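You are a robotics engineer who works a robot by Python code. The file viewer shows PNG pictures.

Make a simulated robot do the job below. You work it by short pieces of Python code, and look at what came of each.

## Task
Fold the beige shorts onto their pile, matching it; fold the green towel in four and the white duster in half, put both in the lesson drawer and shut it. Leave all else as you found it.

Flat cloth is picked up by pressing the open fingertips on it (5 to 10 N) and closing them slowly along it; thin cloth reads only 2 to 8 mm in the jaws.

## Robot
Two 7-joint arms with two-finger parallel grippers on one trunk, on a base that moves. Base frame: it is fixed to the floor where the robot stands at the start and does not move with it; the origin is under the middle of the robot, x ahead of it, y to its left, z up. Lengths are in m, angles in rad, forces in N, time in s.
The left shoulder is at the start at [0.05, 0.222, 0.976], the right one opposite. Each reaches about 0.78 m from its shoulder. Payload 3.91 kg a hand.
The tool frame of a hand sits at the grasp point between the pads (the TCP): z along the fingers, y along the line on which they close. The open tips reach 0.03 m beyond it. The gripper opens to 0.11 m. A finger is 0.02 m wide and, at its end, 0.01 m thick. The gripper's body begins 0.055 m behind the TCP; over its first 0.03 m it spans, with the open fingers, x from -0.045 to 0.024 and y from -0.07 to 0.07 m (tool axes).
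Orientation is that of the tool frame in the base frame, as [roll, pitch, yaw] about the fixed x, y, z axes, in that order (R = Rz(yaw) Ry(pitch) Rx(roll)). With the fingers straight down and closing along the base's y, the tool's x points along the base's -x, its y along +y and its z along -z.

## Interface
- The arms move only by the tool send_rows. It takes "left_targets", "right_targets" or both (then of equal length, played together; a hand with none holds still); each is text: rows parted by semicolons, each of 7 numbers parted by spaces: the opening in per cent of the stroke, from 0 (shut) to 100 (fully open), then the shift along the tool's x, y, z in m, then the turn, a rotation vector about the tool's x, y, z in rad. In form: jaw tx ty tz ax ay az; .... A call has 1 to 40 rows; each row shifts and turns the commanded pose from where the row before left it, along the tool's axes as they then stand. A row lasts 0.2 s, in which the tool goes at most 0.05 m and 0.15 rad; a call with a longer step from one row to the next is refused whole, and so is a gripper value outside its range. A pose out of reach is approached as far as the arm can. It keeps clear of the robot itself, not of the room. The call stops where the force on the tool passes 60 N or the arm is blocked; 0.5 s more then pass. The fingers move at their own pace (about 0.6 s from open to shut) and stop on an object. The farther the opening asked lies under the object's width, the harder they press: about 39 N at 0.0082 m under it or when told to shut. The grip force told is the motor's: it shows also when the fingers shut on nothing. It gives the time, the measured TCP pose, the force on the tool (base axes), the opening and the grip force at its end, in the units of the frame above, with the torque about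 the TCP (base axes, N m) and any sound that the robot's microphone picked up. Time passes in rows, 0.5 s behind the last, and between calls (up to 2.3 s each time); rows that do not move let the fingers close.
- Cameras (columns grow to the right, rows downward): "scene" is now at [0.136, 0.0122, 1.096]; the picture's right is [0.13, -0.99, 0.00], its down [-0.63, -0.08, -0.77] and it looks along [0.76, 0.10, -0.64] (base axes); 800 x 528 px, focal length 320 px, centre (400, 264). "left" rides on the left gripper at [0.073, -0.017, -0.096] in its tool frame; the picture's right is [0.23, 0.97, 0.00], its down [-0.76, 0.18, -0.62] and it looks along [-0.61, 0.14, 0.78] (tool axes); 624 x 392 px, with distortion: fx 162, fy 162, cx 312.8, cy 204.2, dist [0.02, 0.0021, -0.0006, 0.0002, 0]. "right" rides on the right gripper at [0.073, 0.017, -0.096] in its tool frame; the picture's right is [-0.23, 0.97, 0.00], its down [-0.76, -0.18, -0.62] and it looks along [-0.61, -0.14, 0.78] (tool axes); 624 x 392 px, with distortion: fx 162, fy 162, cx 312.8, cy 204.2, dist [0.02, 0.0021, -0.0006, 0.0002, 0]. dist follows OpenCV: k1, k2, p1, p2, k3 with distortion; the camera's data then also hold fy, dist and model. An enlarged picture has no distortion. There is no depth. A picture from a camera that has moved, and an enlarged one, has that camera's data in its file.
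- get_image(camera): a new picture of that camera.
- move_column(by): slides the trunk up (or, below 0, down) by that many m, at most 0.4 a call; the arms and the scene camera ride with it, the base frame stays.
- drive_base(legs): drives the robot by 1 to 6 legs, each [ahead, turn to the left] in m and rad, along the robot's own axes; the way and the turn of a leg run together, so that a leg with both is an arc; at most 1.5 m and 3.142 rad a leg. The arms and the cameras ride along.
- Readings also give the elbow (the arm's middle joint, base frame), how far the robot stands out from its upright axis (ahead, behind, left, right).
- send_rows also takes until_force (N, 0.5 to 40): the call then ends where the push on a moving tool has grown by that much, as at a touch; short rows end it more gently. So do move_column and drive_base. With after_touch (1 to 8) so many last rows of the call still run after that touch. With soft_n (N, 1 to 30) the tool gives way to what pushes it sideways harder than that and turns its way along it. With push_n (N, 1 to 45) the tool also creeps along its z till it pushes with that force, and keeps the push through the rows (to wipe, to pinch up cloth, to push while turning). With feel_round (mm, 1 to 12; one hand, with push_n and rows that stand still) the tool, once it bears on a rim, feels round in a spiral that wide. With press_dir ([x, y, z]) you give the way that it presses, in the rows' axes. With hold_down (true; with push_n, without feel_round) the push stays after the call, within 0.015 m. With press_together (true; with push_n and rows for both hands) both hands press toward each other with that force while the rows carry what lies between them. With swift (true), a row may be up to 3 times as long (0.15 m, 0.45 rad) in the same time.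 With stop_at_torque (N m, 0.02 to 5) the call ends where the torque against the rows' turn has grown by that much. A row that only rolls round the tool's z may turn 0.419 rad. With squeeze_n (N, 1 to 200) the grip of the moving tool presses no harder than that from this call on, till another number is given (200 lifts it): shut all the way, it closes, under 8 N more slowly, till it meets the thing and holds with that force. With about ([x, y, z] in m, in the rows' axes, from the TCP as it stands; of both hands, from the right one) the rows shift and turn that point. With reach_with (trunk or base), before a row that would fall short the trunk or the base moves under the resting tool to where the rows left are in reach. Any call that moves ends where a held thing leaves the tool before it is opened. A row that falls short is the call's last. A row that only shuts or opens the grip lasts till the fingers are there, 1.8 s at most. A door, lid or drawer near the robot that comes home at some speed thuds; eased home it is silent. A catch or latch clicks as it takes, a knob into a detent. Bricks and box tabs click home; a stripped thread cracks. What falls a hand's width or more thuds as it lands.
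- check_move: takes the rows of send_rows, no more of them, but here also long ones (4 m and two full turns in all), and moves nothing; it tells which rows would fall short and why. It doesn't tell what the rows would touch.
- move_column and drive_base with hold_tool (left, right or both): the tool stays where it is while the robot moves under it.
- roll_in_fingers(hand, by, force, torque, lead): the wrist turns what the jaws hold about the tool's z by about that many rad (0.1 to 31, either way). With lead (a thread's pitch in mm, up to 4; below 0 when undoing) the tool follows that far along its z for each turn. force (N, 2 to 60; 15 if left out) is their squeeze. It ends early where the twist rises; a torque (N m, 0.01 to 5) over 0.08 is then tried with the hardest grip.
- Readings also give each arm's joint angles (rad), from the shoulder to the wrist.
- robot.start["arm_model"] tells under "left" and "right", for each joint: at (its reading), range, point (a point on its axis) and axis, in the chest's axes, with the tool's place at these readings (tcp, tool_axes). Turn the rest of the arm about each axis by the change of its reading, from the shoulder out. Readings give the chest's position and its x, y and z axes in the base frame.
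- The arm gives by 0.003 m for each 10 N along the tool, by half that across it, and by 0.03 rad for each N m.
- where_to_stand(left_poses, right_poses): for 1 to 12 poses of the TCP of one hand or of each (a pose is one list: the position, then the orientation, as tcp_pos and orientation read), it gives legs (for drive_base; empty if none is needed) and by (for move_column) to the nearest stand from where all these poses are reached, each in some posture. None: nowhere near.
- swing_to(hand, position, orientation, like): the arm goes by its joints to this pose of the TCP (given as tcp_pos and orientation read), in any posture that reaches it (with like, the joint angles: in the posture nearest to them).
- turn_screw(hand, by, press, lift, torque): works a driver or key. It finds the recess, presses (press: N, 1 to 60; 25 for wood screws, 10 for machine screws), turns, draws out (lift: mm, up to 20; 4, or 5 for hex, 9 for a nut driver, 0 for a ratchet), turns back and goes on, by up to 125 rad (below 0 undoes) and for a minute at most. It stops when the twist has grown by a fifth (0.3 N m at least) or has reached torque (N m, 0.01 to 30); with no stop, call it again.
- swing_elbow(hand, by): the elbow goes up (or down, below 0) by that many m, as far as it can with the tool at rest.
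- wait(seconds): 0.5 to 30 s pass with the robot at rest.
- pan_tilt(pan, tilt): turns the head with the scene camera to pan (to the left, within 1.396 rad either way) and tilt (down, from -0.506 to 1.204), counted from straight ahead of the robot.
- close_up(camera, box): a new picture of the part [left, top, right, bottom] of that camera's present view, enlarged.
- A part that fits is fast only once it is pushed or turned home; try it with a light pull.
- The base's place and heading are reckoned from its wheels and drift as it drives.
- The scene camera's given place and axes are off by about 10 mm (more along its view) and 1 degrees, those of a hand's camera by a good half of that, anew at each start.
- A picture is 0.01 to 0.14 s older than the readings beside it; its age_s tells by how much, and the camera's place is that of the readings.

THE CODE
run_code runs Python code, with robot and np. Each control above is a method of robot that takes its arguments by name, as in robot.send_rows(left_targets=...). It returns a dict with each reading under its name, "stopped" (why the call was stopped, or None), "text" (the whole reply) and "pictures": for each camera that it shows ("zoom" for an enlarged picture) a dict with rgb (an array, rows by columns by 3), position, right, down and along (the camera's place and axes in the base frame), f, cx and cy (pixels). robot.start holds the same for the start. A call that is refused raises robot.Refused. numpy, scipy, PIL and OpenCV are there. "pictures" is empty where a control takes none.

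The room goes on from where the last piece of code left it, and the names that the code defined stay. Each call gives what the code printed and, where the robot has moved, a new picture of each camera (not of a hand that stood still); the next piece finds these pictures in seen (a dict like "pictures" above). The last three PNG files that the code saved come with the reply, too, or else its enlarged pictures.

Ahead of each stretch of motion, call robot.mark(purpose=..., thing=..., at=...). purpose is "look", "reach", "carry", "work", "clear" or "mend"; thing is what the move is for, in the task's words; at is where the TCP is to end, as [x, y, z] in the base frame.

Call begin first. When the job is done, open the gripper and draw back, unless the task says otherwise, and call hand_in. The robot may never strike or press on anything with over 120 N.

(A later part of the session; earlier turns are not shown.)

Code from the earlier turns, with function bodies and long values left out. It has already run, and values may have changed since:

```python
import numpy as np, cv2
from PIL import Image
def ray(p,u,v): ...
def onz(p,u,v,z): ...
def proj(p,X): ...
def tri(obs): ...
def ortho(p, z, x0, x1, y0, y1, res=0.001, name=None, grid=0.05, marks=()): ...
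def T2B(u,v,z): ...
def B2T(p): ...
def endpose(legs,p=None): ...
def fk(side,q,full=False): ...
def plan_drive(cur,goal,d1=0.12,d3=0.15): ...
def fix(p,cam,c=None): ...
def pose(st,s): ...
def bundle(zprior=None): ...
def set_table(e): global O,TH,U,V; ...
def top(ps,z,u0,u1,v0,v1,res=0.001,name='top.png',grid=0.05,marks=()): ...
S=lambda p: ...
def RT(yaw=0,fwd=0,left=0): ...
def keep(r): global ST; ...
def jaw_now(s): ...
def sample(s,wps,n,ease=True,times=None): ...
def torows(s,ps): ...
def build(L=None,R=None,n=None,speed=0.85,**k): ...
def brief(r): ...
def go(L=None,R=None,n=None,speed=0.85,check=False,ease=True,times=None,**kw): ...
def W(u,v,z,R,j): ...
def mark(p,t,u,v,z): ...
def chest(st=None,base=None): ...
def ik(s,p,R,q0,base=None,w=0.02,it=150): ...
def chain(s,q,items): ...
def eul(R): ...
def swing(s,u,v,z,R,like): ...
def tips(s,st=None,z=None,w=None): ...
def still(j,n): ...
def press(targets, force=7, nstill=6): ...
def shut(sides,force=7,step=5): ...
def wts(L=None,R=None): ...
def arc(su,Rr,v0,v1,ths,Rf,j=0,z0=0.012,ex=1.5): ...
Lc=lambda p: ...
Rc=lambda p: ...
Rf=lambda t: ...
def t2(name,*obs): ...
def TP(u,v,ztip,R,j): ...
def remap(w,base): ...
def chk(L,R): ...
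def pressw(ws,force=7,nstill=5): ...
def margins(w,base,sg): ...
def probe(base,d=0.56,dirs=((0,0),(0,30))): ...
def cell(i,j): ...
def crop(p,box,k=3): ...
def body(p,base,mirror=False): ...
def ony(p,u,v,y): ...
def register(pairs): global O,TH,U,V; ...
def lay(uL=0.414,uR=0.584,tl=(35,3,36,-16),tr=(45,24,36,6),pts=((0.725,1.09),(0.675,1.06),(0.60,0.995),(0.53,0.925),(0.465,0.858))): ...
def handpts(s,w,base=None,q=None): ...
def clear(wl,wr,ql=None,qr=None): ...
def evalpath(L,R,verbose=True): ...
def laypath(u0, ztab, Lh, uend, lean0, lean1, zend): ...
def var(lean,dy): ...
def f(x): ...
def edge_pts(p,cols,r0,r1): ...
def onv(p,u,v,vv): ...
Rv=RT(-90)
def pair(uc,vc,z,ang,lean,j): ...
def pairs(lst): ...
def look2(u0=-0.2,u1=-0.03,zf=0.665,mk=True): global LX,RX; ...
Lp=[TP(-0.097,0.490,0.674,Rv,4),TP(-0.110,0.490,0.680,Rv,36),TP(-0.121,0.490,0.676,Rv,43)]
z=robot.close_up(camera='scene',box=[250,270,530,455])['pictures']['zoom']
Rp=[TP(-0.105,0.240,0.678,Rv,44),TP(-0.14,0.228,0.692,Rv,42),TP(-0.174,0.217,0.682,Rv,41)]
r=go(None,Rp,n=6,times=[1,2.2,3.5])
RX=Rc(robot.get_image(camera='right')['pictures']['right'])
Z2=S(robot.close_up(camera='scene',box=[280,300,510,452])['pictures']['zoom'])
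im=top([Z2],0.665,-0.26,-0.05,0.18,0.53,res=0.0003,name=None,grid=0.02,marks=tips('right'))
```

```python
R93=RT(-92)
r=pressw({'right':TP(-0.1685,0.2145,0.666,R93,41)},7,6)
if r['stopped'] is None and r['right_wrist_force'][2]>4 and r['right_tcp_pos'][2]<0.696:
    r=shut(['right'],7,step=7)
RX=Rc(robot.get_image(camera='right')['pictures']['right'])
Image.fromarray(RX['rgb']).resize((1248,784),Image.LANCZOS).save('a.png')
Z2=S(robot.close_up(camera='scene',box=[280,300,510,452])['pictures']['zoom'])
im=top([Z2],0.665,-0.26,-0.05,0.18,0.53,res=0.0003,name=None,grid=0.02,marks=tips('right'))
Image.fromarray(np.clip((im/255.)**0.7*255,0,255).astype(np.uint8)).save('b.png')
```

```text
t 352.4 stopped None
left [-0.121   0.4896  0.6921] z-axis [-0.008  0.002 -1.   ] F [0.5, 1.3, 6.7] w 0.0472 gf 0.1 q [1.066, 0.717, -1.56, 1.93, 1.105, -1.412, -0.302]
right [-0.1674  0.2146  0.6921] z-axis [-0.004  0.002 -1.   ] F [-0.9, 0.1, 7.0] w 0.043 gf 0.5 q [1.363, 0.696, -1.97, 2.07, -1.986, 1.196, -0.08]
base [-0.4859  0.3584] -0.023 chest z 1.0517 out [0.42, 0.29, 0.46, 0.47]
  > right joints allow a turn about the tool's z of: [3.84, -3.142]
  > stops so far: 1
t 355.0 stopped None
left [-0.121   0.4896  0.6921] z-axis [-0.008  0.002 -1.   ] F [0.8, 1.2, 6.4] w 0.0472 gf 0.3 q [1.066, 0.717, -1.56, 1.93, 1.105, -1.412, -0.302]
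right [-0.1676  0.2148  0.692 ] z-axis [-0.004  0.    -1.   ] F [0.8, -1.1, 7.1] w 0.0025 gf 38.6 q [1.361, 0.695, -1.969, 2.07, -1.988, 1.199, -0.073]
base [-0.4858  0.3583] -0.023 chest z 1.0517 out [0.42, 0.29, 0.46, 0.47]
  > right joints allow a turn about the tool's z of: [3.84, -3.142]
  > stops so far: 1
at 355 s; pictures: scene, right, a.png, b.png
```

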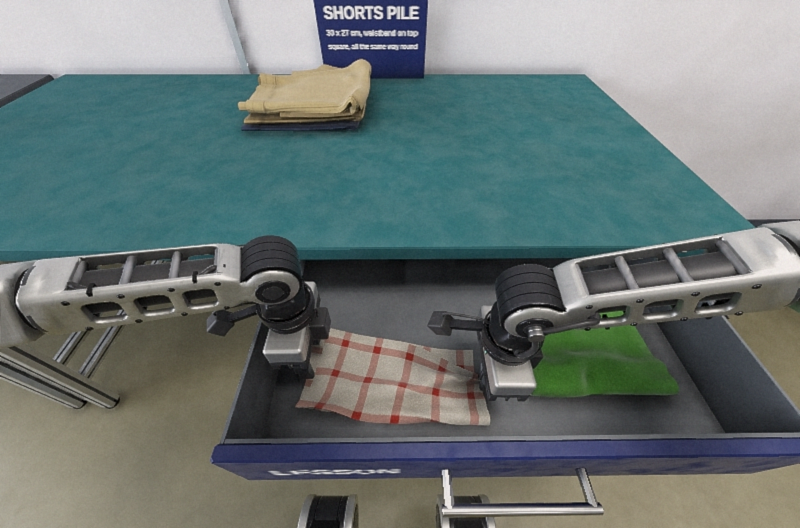

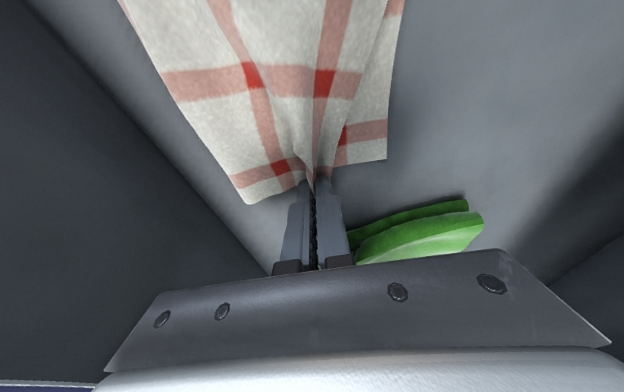

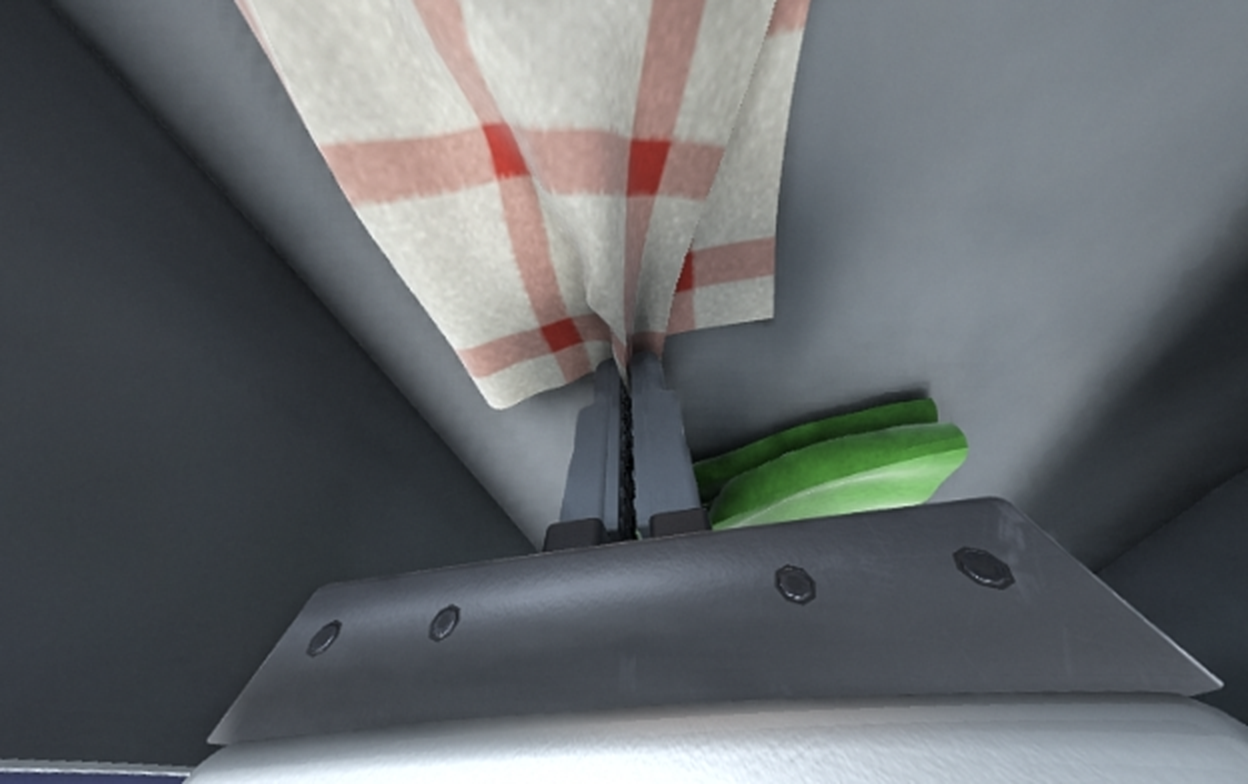

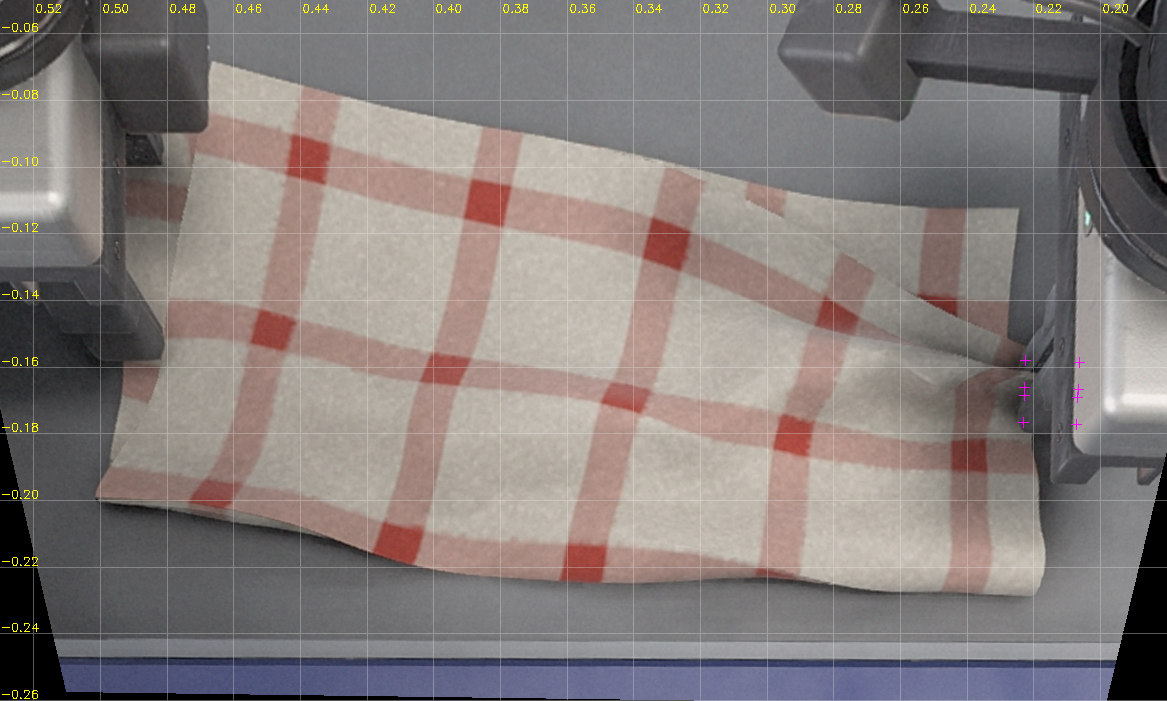

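```python
mark('mend','white duster',-0.19,0.235,0.79)
Rp=[TP(-0.178,0.222,0.705,RT(-91),0),TP(-0.195,0.235,0.76,Rv,0)]
r=go(None,Rp,n=6,check=True)
if 'every row' in r['text']:
    r=go(None,Rp,n=6)
    RX=Rc(robot.get_image(camera='right')['pictures']['right'])
    Image.fromarray(RX['rgb']).resize((1248,784),Image.LANCZOS).save('a.png')
    Z2=S(robot.close_up(camera='scene',box=[280,300,540,472])['pictures']['zoom'])
    im=top([Z2],0.665,-0.27,-0.05,0.16,0.53,res=0.0003,name=None,grid=0.02)
    Image.fromarray(np.clip((im/255.)**0.7*255,0,255).astype(np.uint8)).save('b.png')
```

```text
6 rows: every row is in reach
t 356.7 stopped None
left [-0.121   0.4891  0.6921] z-axis [-0.008  0.    -1.   ] F [0.4, 0.2, 6.3] w 0.047 gf 0.0 q [1.066, 0.717, -1.56, 1.93, 1.105, -1.412, -0.302]
right [-0.1958  0.2353  0.7866] z-axis [-0.004 -0.01  -1.   ] F [0.9, -0.2, -0.8] w 0.0025 gf 38.7 q [1.524, 0.689, -1.829, 2.292, -1.787, 1.389, 0.031]
base [-0.4858  0.3583] -0.023 chest z 1.0517 out [0.42, 0.29, 0.46, 0.46]
  > right joints allow a turn about the tool's z of: [2.967, -2.967]
  > stops so far: 1
at 357 s; pictures: scene, right, a.png, b.png
```

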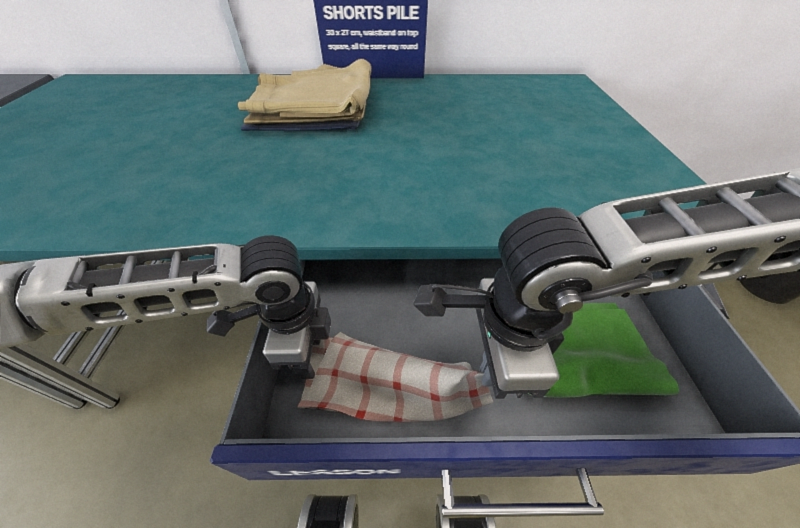

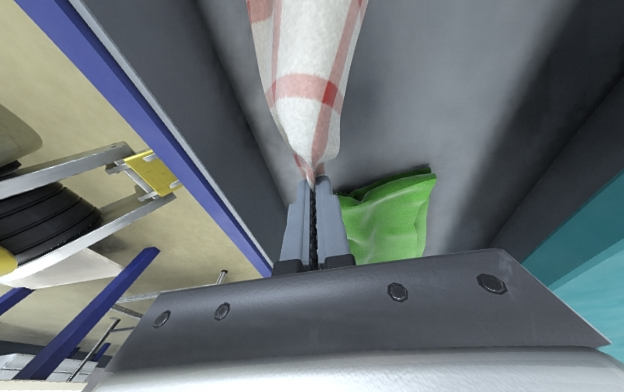

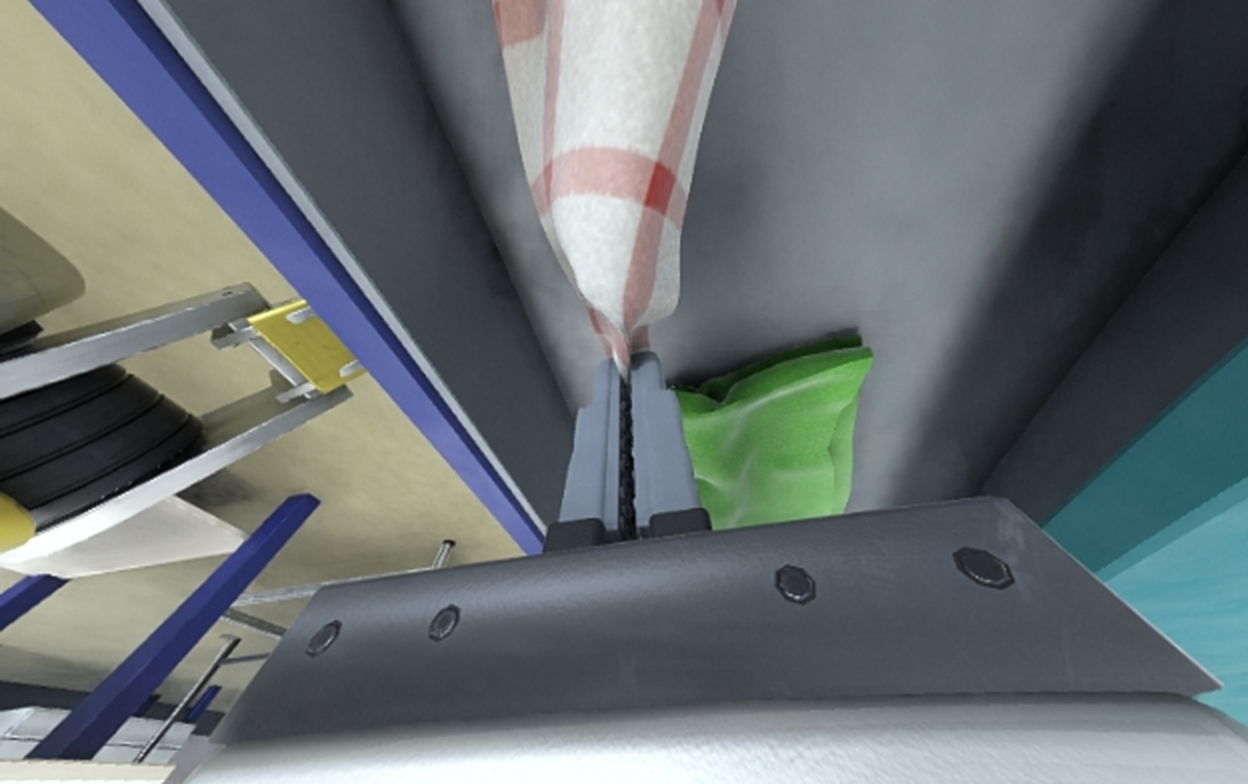

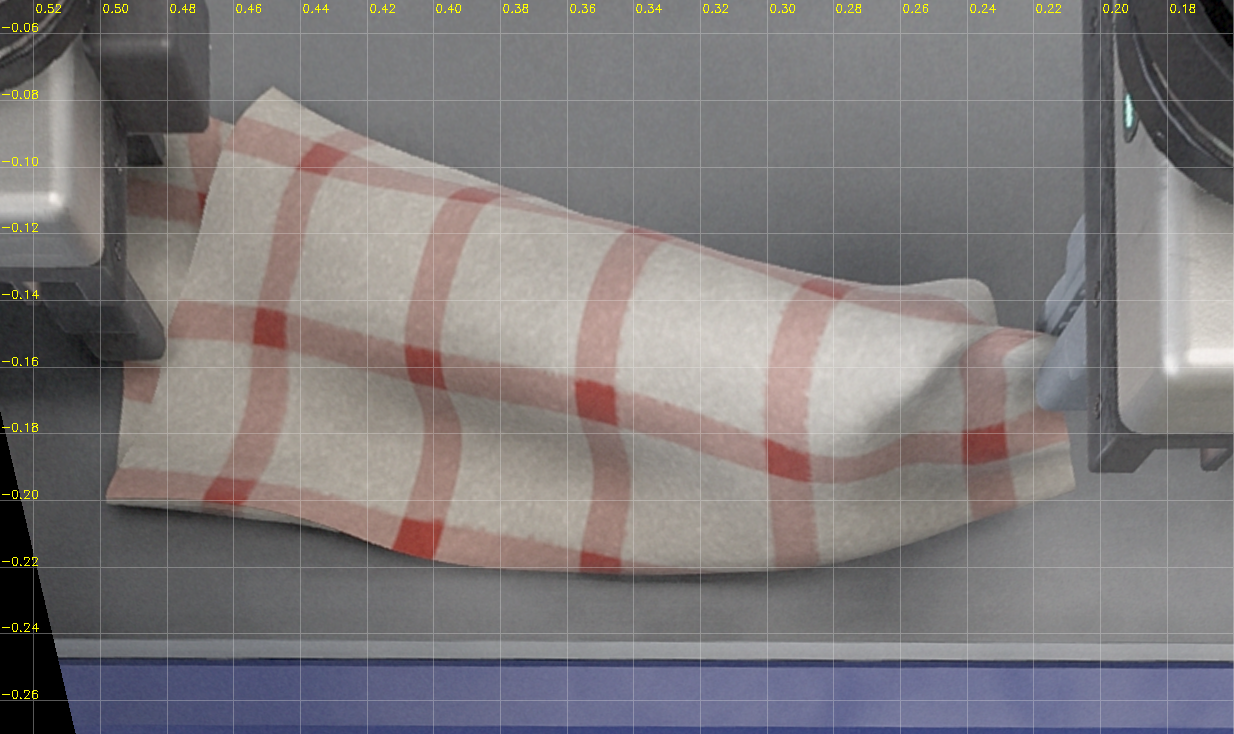

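```python
z=robot.close_up(camera='scene',box=[410,335,530,414])['pictures']['zoom'];Image.fromarray(z['rgb']).resize((1200,792),Image.LANCZOS).save('a.png')
z2=robot.close_up(camera='right',box=[170,20,450,220])['pictures']['zoom'];Image.fromarray(z2['rgb']).resize((1200,int(1200*z2['rgb'].shape[0]/z2['rgb'].shape[1])),Image.LANCZOS).save('b.png')
LX=Lc(robot.get_image(camera='left')['pictures']['left']);Image.fromarray(LX['rgb']).resize((1248,784),Image.LANCZOS).save('c.png')
```

```text
at 357 s; pictures: a.png, b.png, c.png
```

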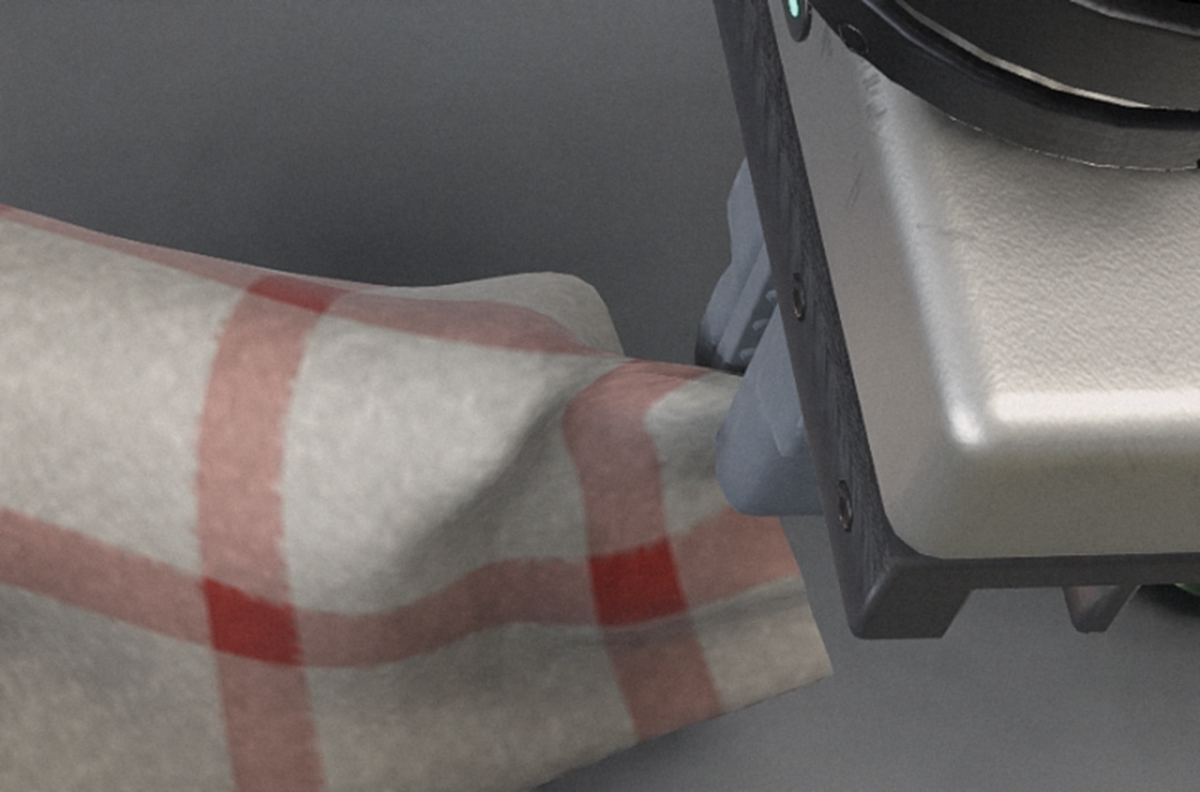

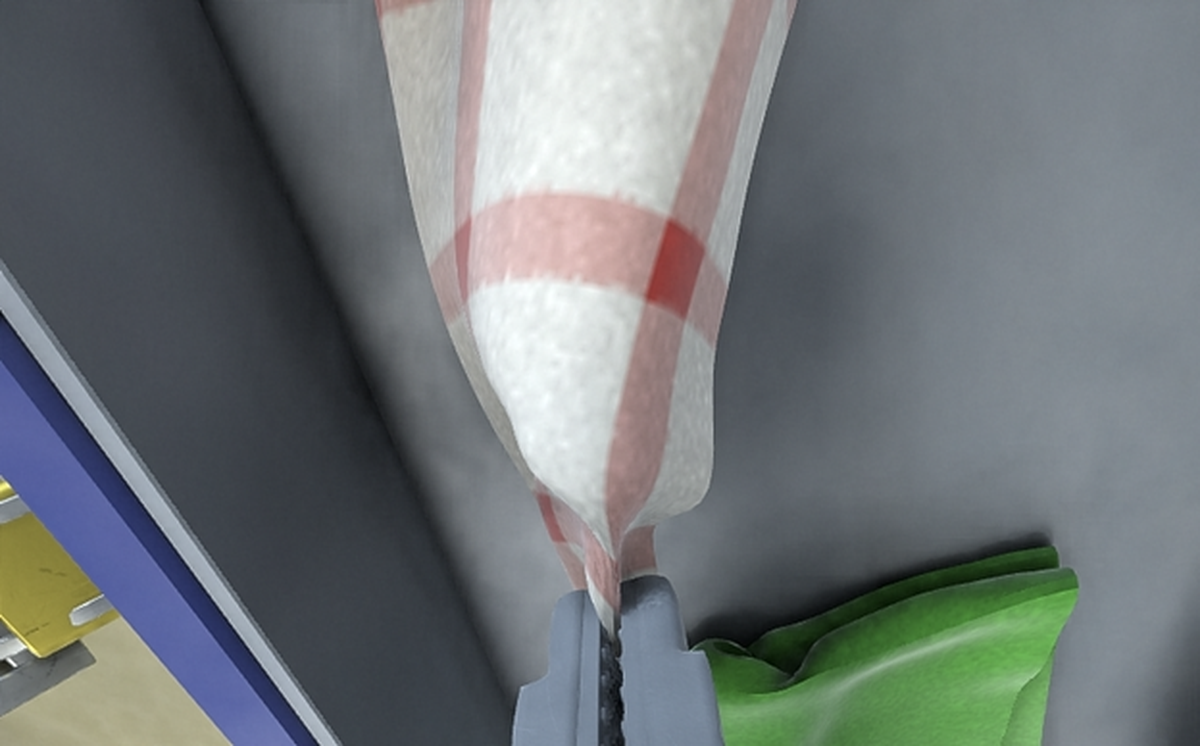

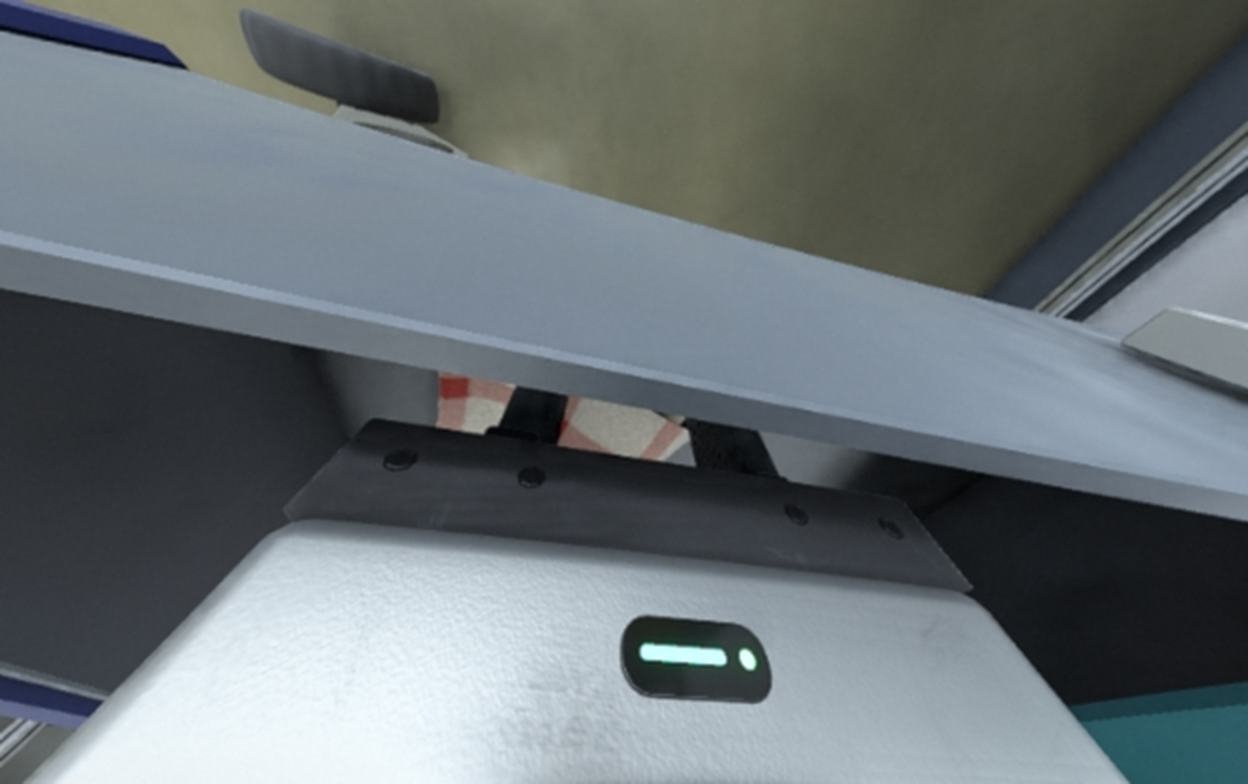

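```python
mark('mend','white duster',-0.19,0.218,0.805)
def lookd():
    global RX,Z2
    RX=Rc(robot.get_image(camera='right')['pictures']['right'])
    Image.fromarray(RX['rgb']).resize((1248,784),Image.LANCZOS).save('a.png')
    Z2=S(robot.close_up(camera='scene',box=[280,290,540,462])['pictures']['zoom'])
    im=top([Z2],0.665,-0.27,-0.03,0.16,0.53,res=0.0003,name=None,grid=0.02)
    Image.fromarray(np.clip((im/255.)**0.7*255,0,255).astype(np.uint8)).save('b.png')
r=go(None,[TP(-0.19,0.218,0.775,Rv,0)],n=3);lookd()
```

```text
t 358.5 stopped None
left [-0.121   0.4884  0.6916] z-axis [-0.002 -0.002 -1.   ] F [0.6, -1.2, 4.7] w 0.0472 gf 0.1 q [1.065, 0.717, -1.56, 1.932, 1.098, -1.408, -0.298]
right [-0.1895  0.2174  0.8052] z-axis [ 0.002  0.005 -1.   ] F [1.1, -0.7, -0.3] w 0.0025 gf 38.9 q [1.587, 0.775, -1.82, 2.316, -1.726, 1.384, -0.04]
base [-0.4859  0.3583] -0.023 chest z 1.0517 out [0.42, 0.29, 0.46, 0.48]
  > right joints allow a turn about the tool's z of: [2.967, -2.967]
  > stops so far: 1
at 359 s; pictures: scene, right, a.png, b.png
```

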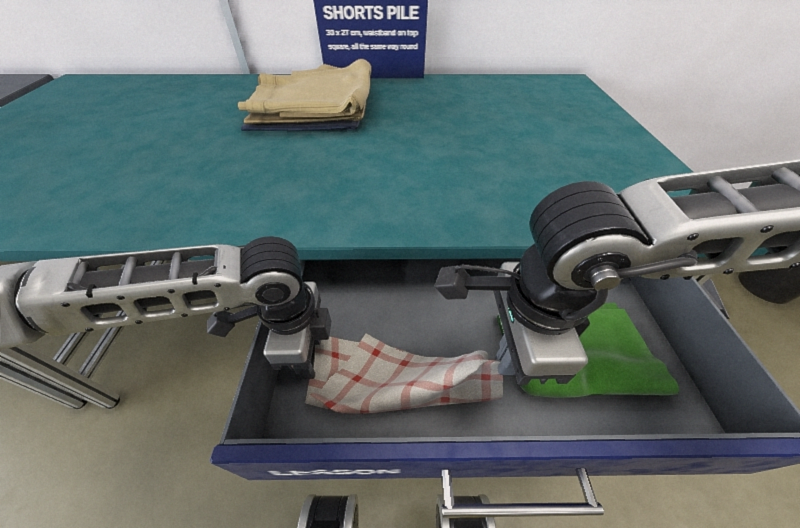

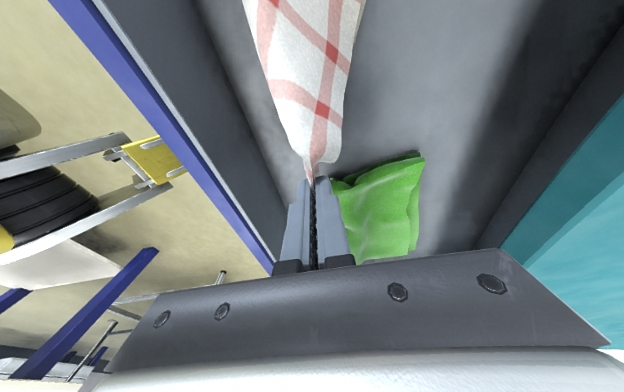

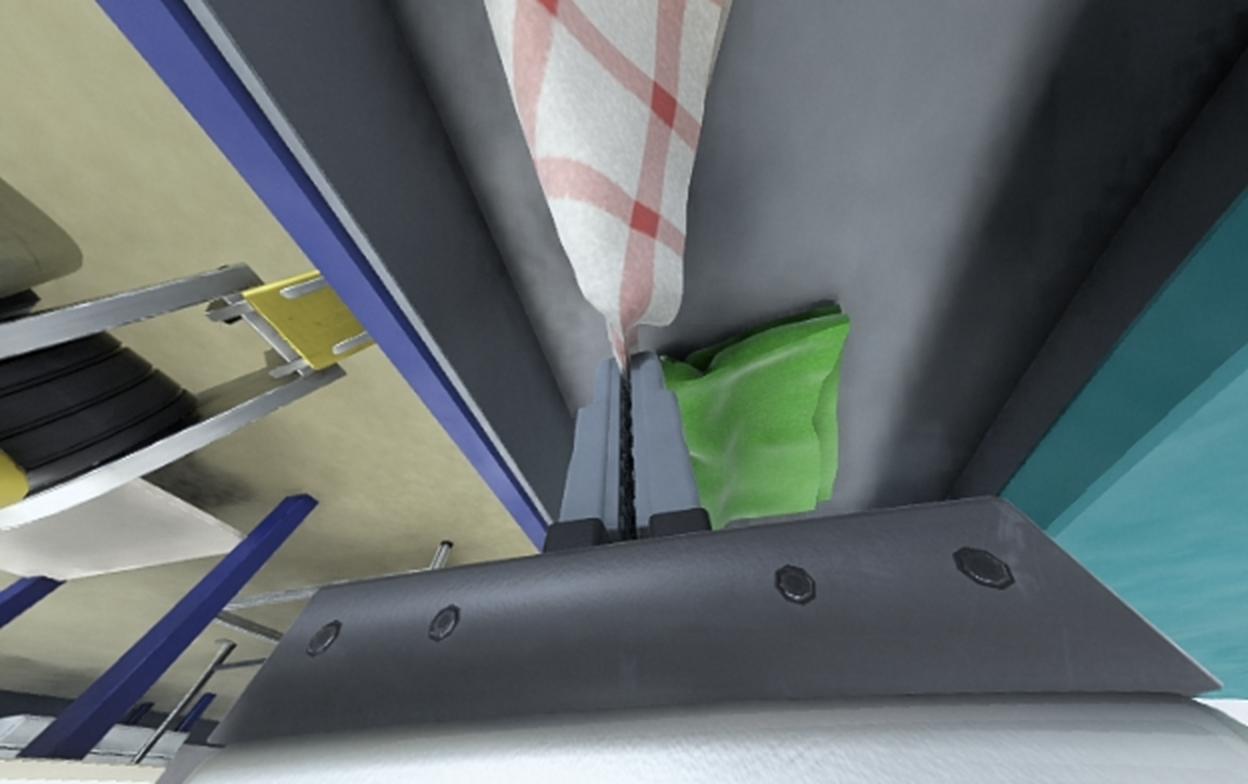

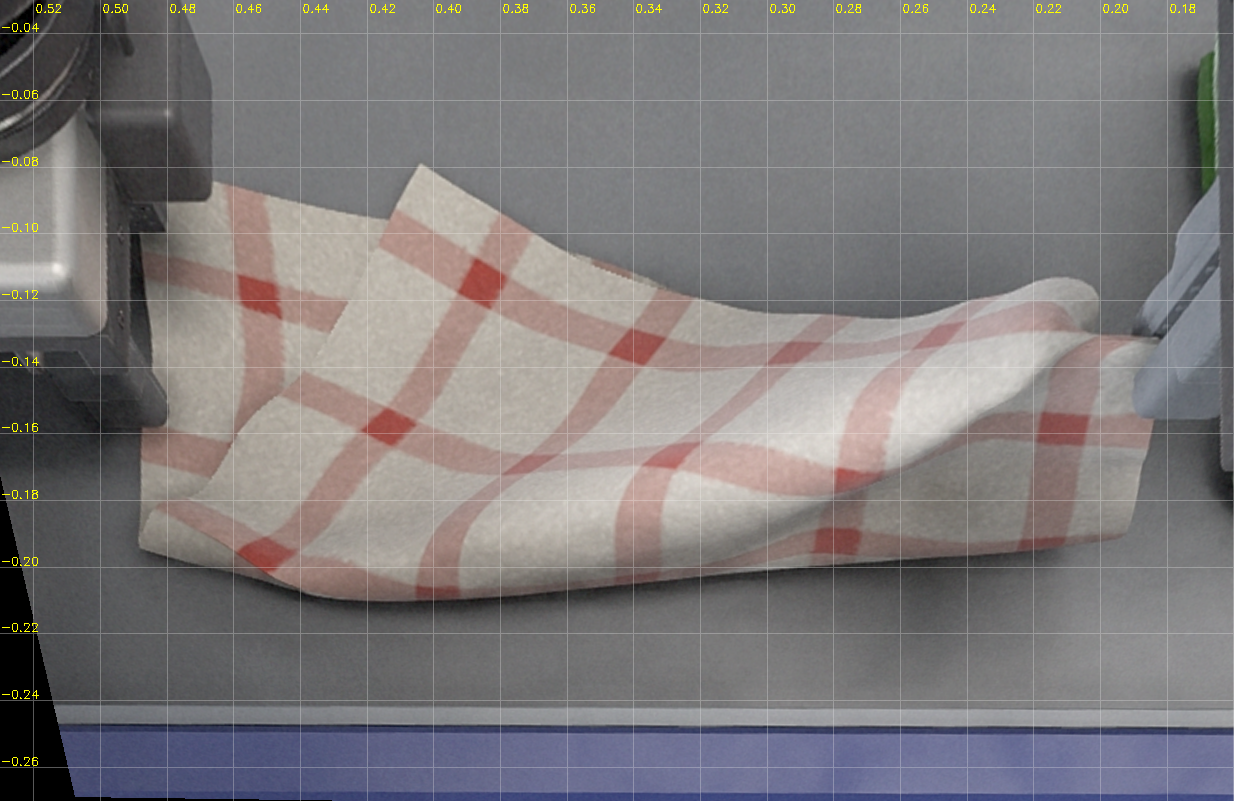

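```python
mark('mend','white duster',-0.125,0.245,0.795)
Rp=[TP(-0.165,0.235,0.778,RT(-90,-10),0),TP(-0.135,0.245,0.765,RT(-90,-24),0)]
r=go(None,Rp,n=6,check=True)
if 'every row' in r['text']:
    r=go(None,Rp,n=6);lookd()
```

```text
6 rows: every row is in reach
t 360.5 stopped None
left [-0.121   0.4886  0.6916] z-axis [-0.002 -0.002 -1.   ] F [1.0, -1.3, 4.9] w 0.0472 gf 0.0 q [1.065, 0.717, -1.56, 1.934, 1.098, -1.408, -0.297]
right [-0.1235  0.2461  0.7928] z-axis [-0.406  0.004 -0.914] F [1.6, -1.1, -0.9] w 0.0024 gf 38.9 q [1.492, 0.524, -1.749, 1.684, -1.281, 1.543, -0.469]
base [-0.4858  0.3583] -0.023 chest z 1.0517 out [0.5, 0.29, 0.46, 0.42]
  > right joints allow a turn about the tool's z of: [3.84, -2.443]
  > stops so far: 1
at 361 s; pictures: scene, right, a.png, b.png
```

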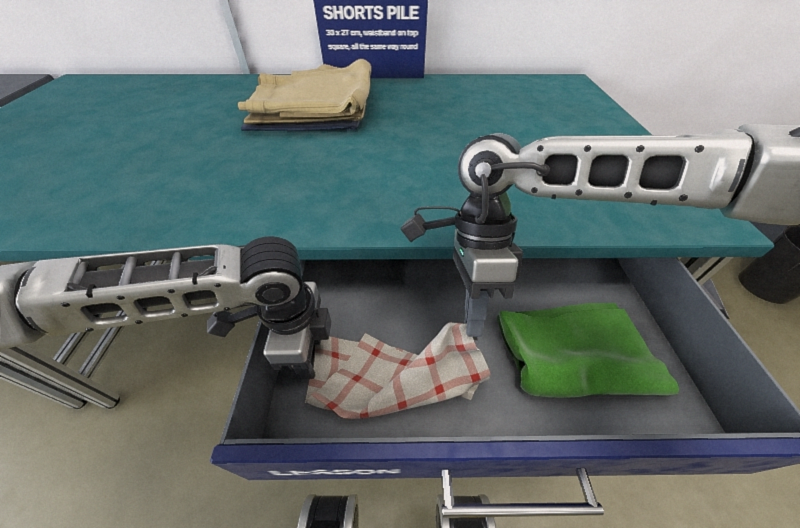

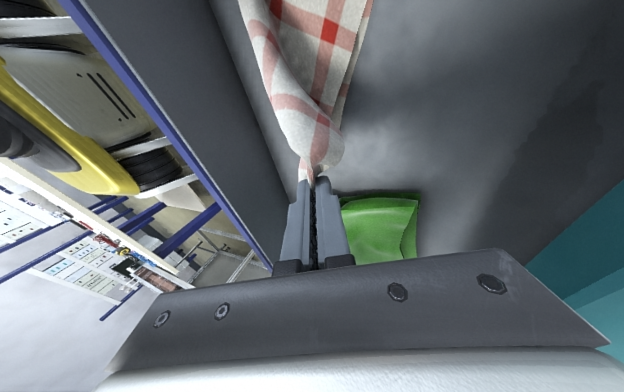

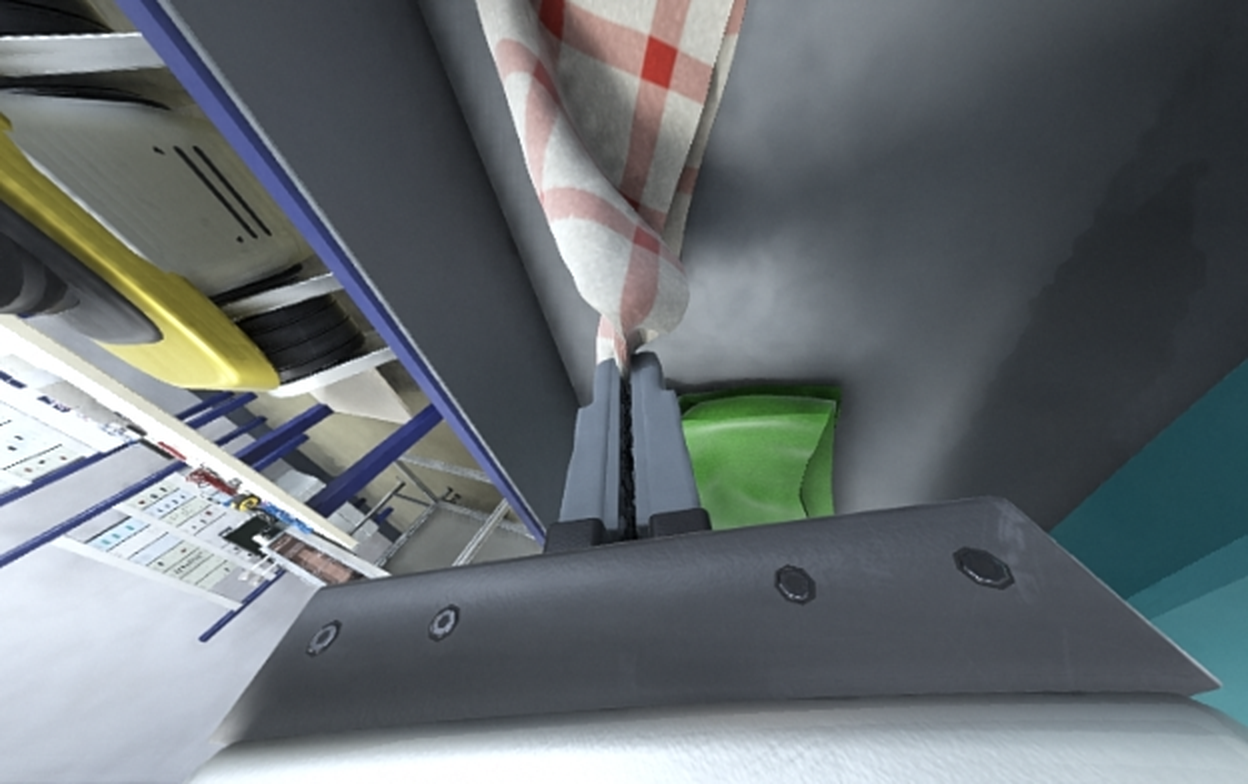

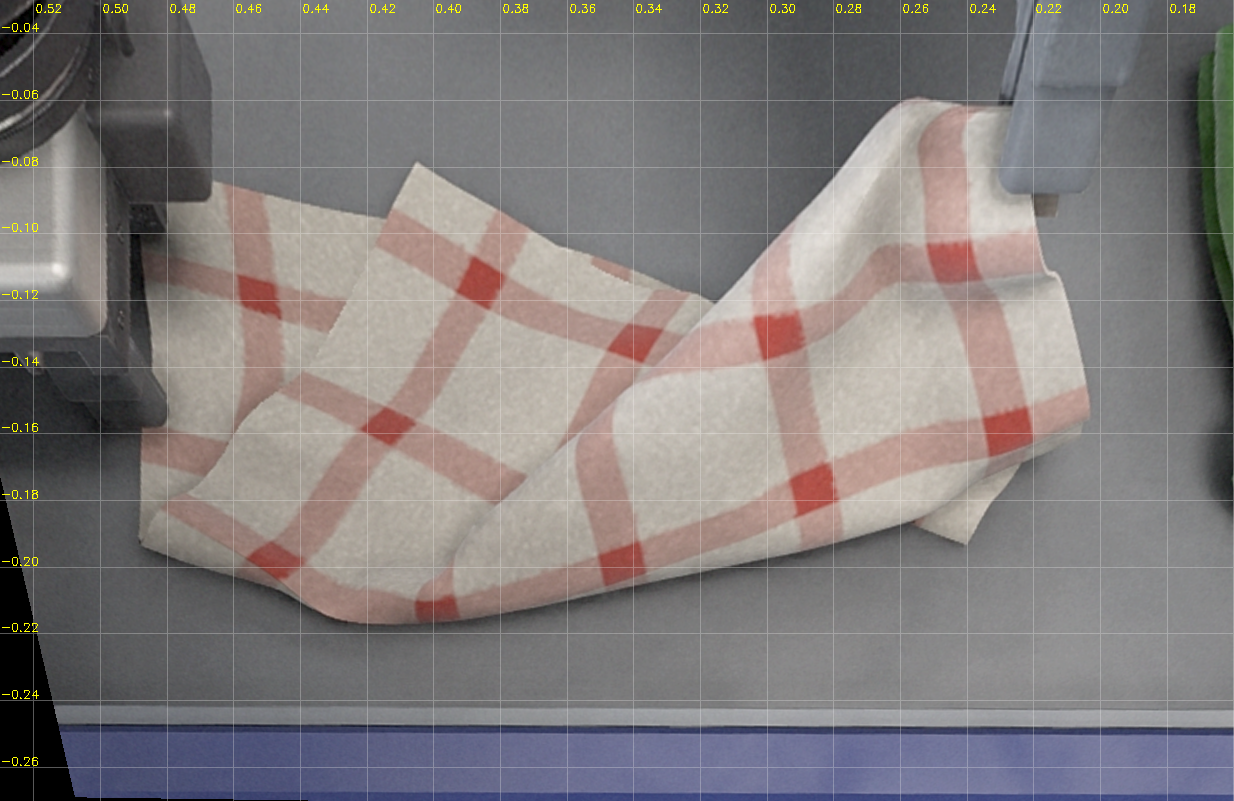

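```python
mark('mend','white duster',-0.135,0.27,1.06)
Lp=[TP(-0.121,0.489,0.70,Rv,43),TP(-0.125,0.492,0.80,RT(-90,0,-6),55),TP(-0.135,0.49,0.87,RT(-90,0,-25),70)]
Rp=[TP(-0.135,0.25,0.78,RT(-90,-20),0),TP(-0.135,0.275,0.90,RT(-90,-8),0),TP(-0.135,0.27,1.035,Rv,0)]
tt=[0.9,2.2,3.8]
r=go(Lp,Rp,check=True,n=11,times=tt)
if 'every row' in r['text']:
    r=go(Lp,Rp,n=11,times=tt)
    r=keep(robot.wait(seconds=1.0))
    PX=S(robot.get_image(camera='scene')['pictures']['scene']);LX=Lc(robot.get_image(camera='left')['pictures']['left']);RX=Rc(robot.get_image(camera='right')['pictures']['right'])
    Image.fromarray(PX['rgb']).resize((1600,1056),Image.LANCZOS).save('a.png')
    Image.fromarray(LX['rgb']).resize((1248,784),Image.LANCZOS).save('b.png')
    Image.fromarray(RX['rgb']).resize((1248,784),Image.LANCZOS).save('c.png')
```

```text
11 rows: every row is in reach
t 363.5 stopped None
left [-0.1343  0.5035  0.8956] z-axis [ 0.    -0.42  -0.908] F [1.3, -1.3, -0.7] w 0.0781 gf 0.1 q [1.232, 1.075, -1.121, 2.215, 1.717, -1.393, -0.436]
right [-0.1345  0.2712  1.065 ] z-axis [-0.    -0.005 -1.   ] F [0.8, -0.4, -0.7] w 0.0024 gf 39.5 q [2.073, 0.504, -1.466, 1.81, -1.052, 1.791, -0.206]
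base [-0.4858  0.3583] -0.023 chest z 1.0519 out [0.41, 0.29, 0.54, 0.41]
  > left joints allow a turn about the tool's z of: [2.443, -3.491]
  > right joints allow a turn about the tool's z of: [3.84, -2.793]
  > stops so far: 1
at 368 s; pictures: scene, right, left, a.png, b.png, c.png
```

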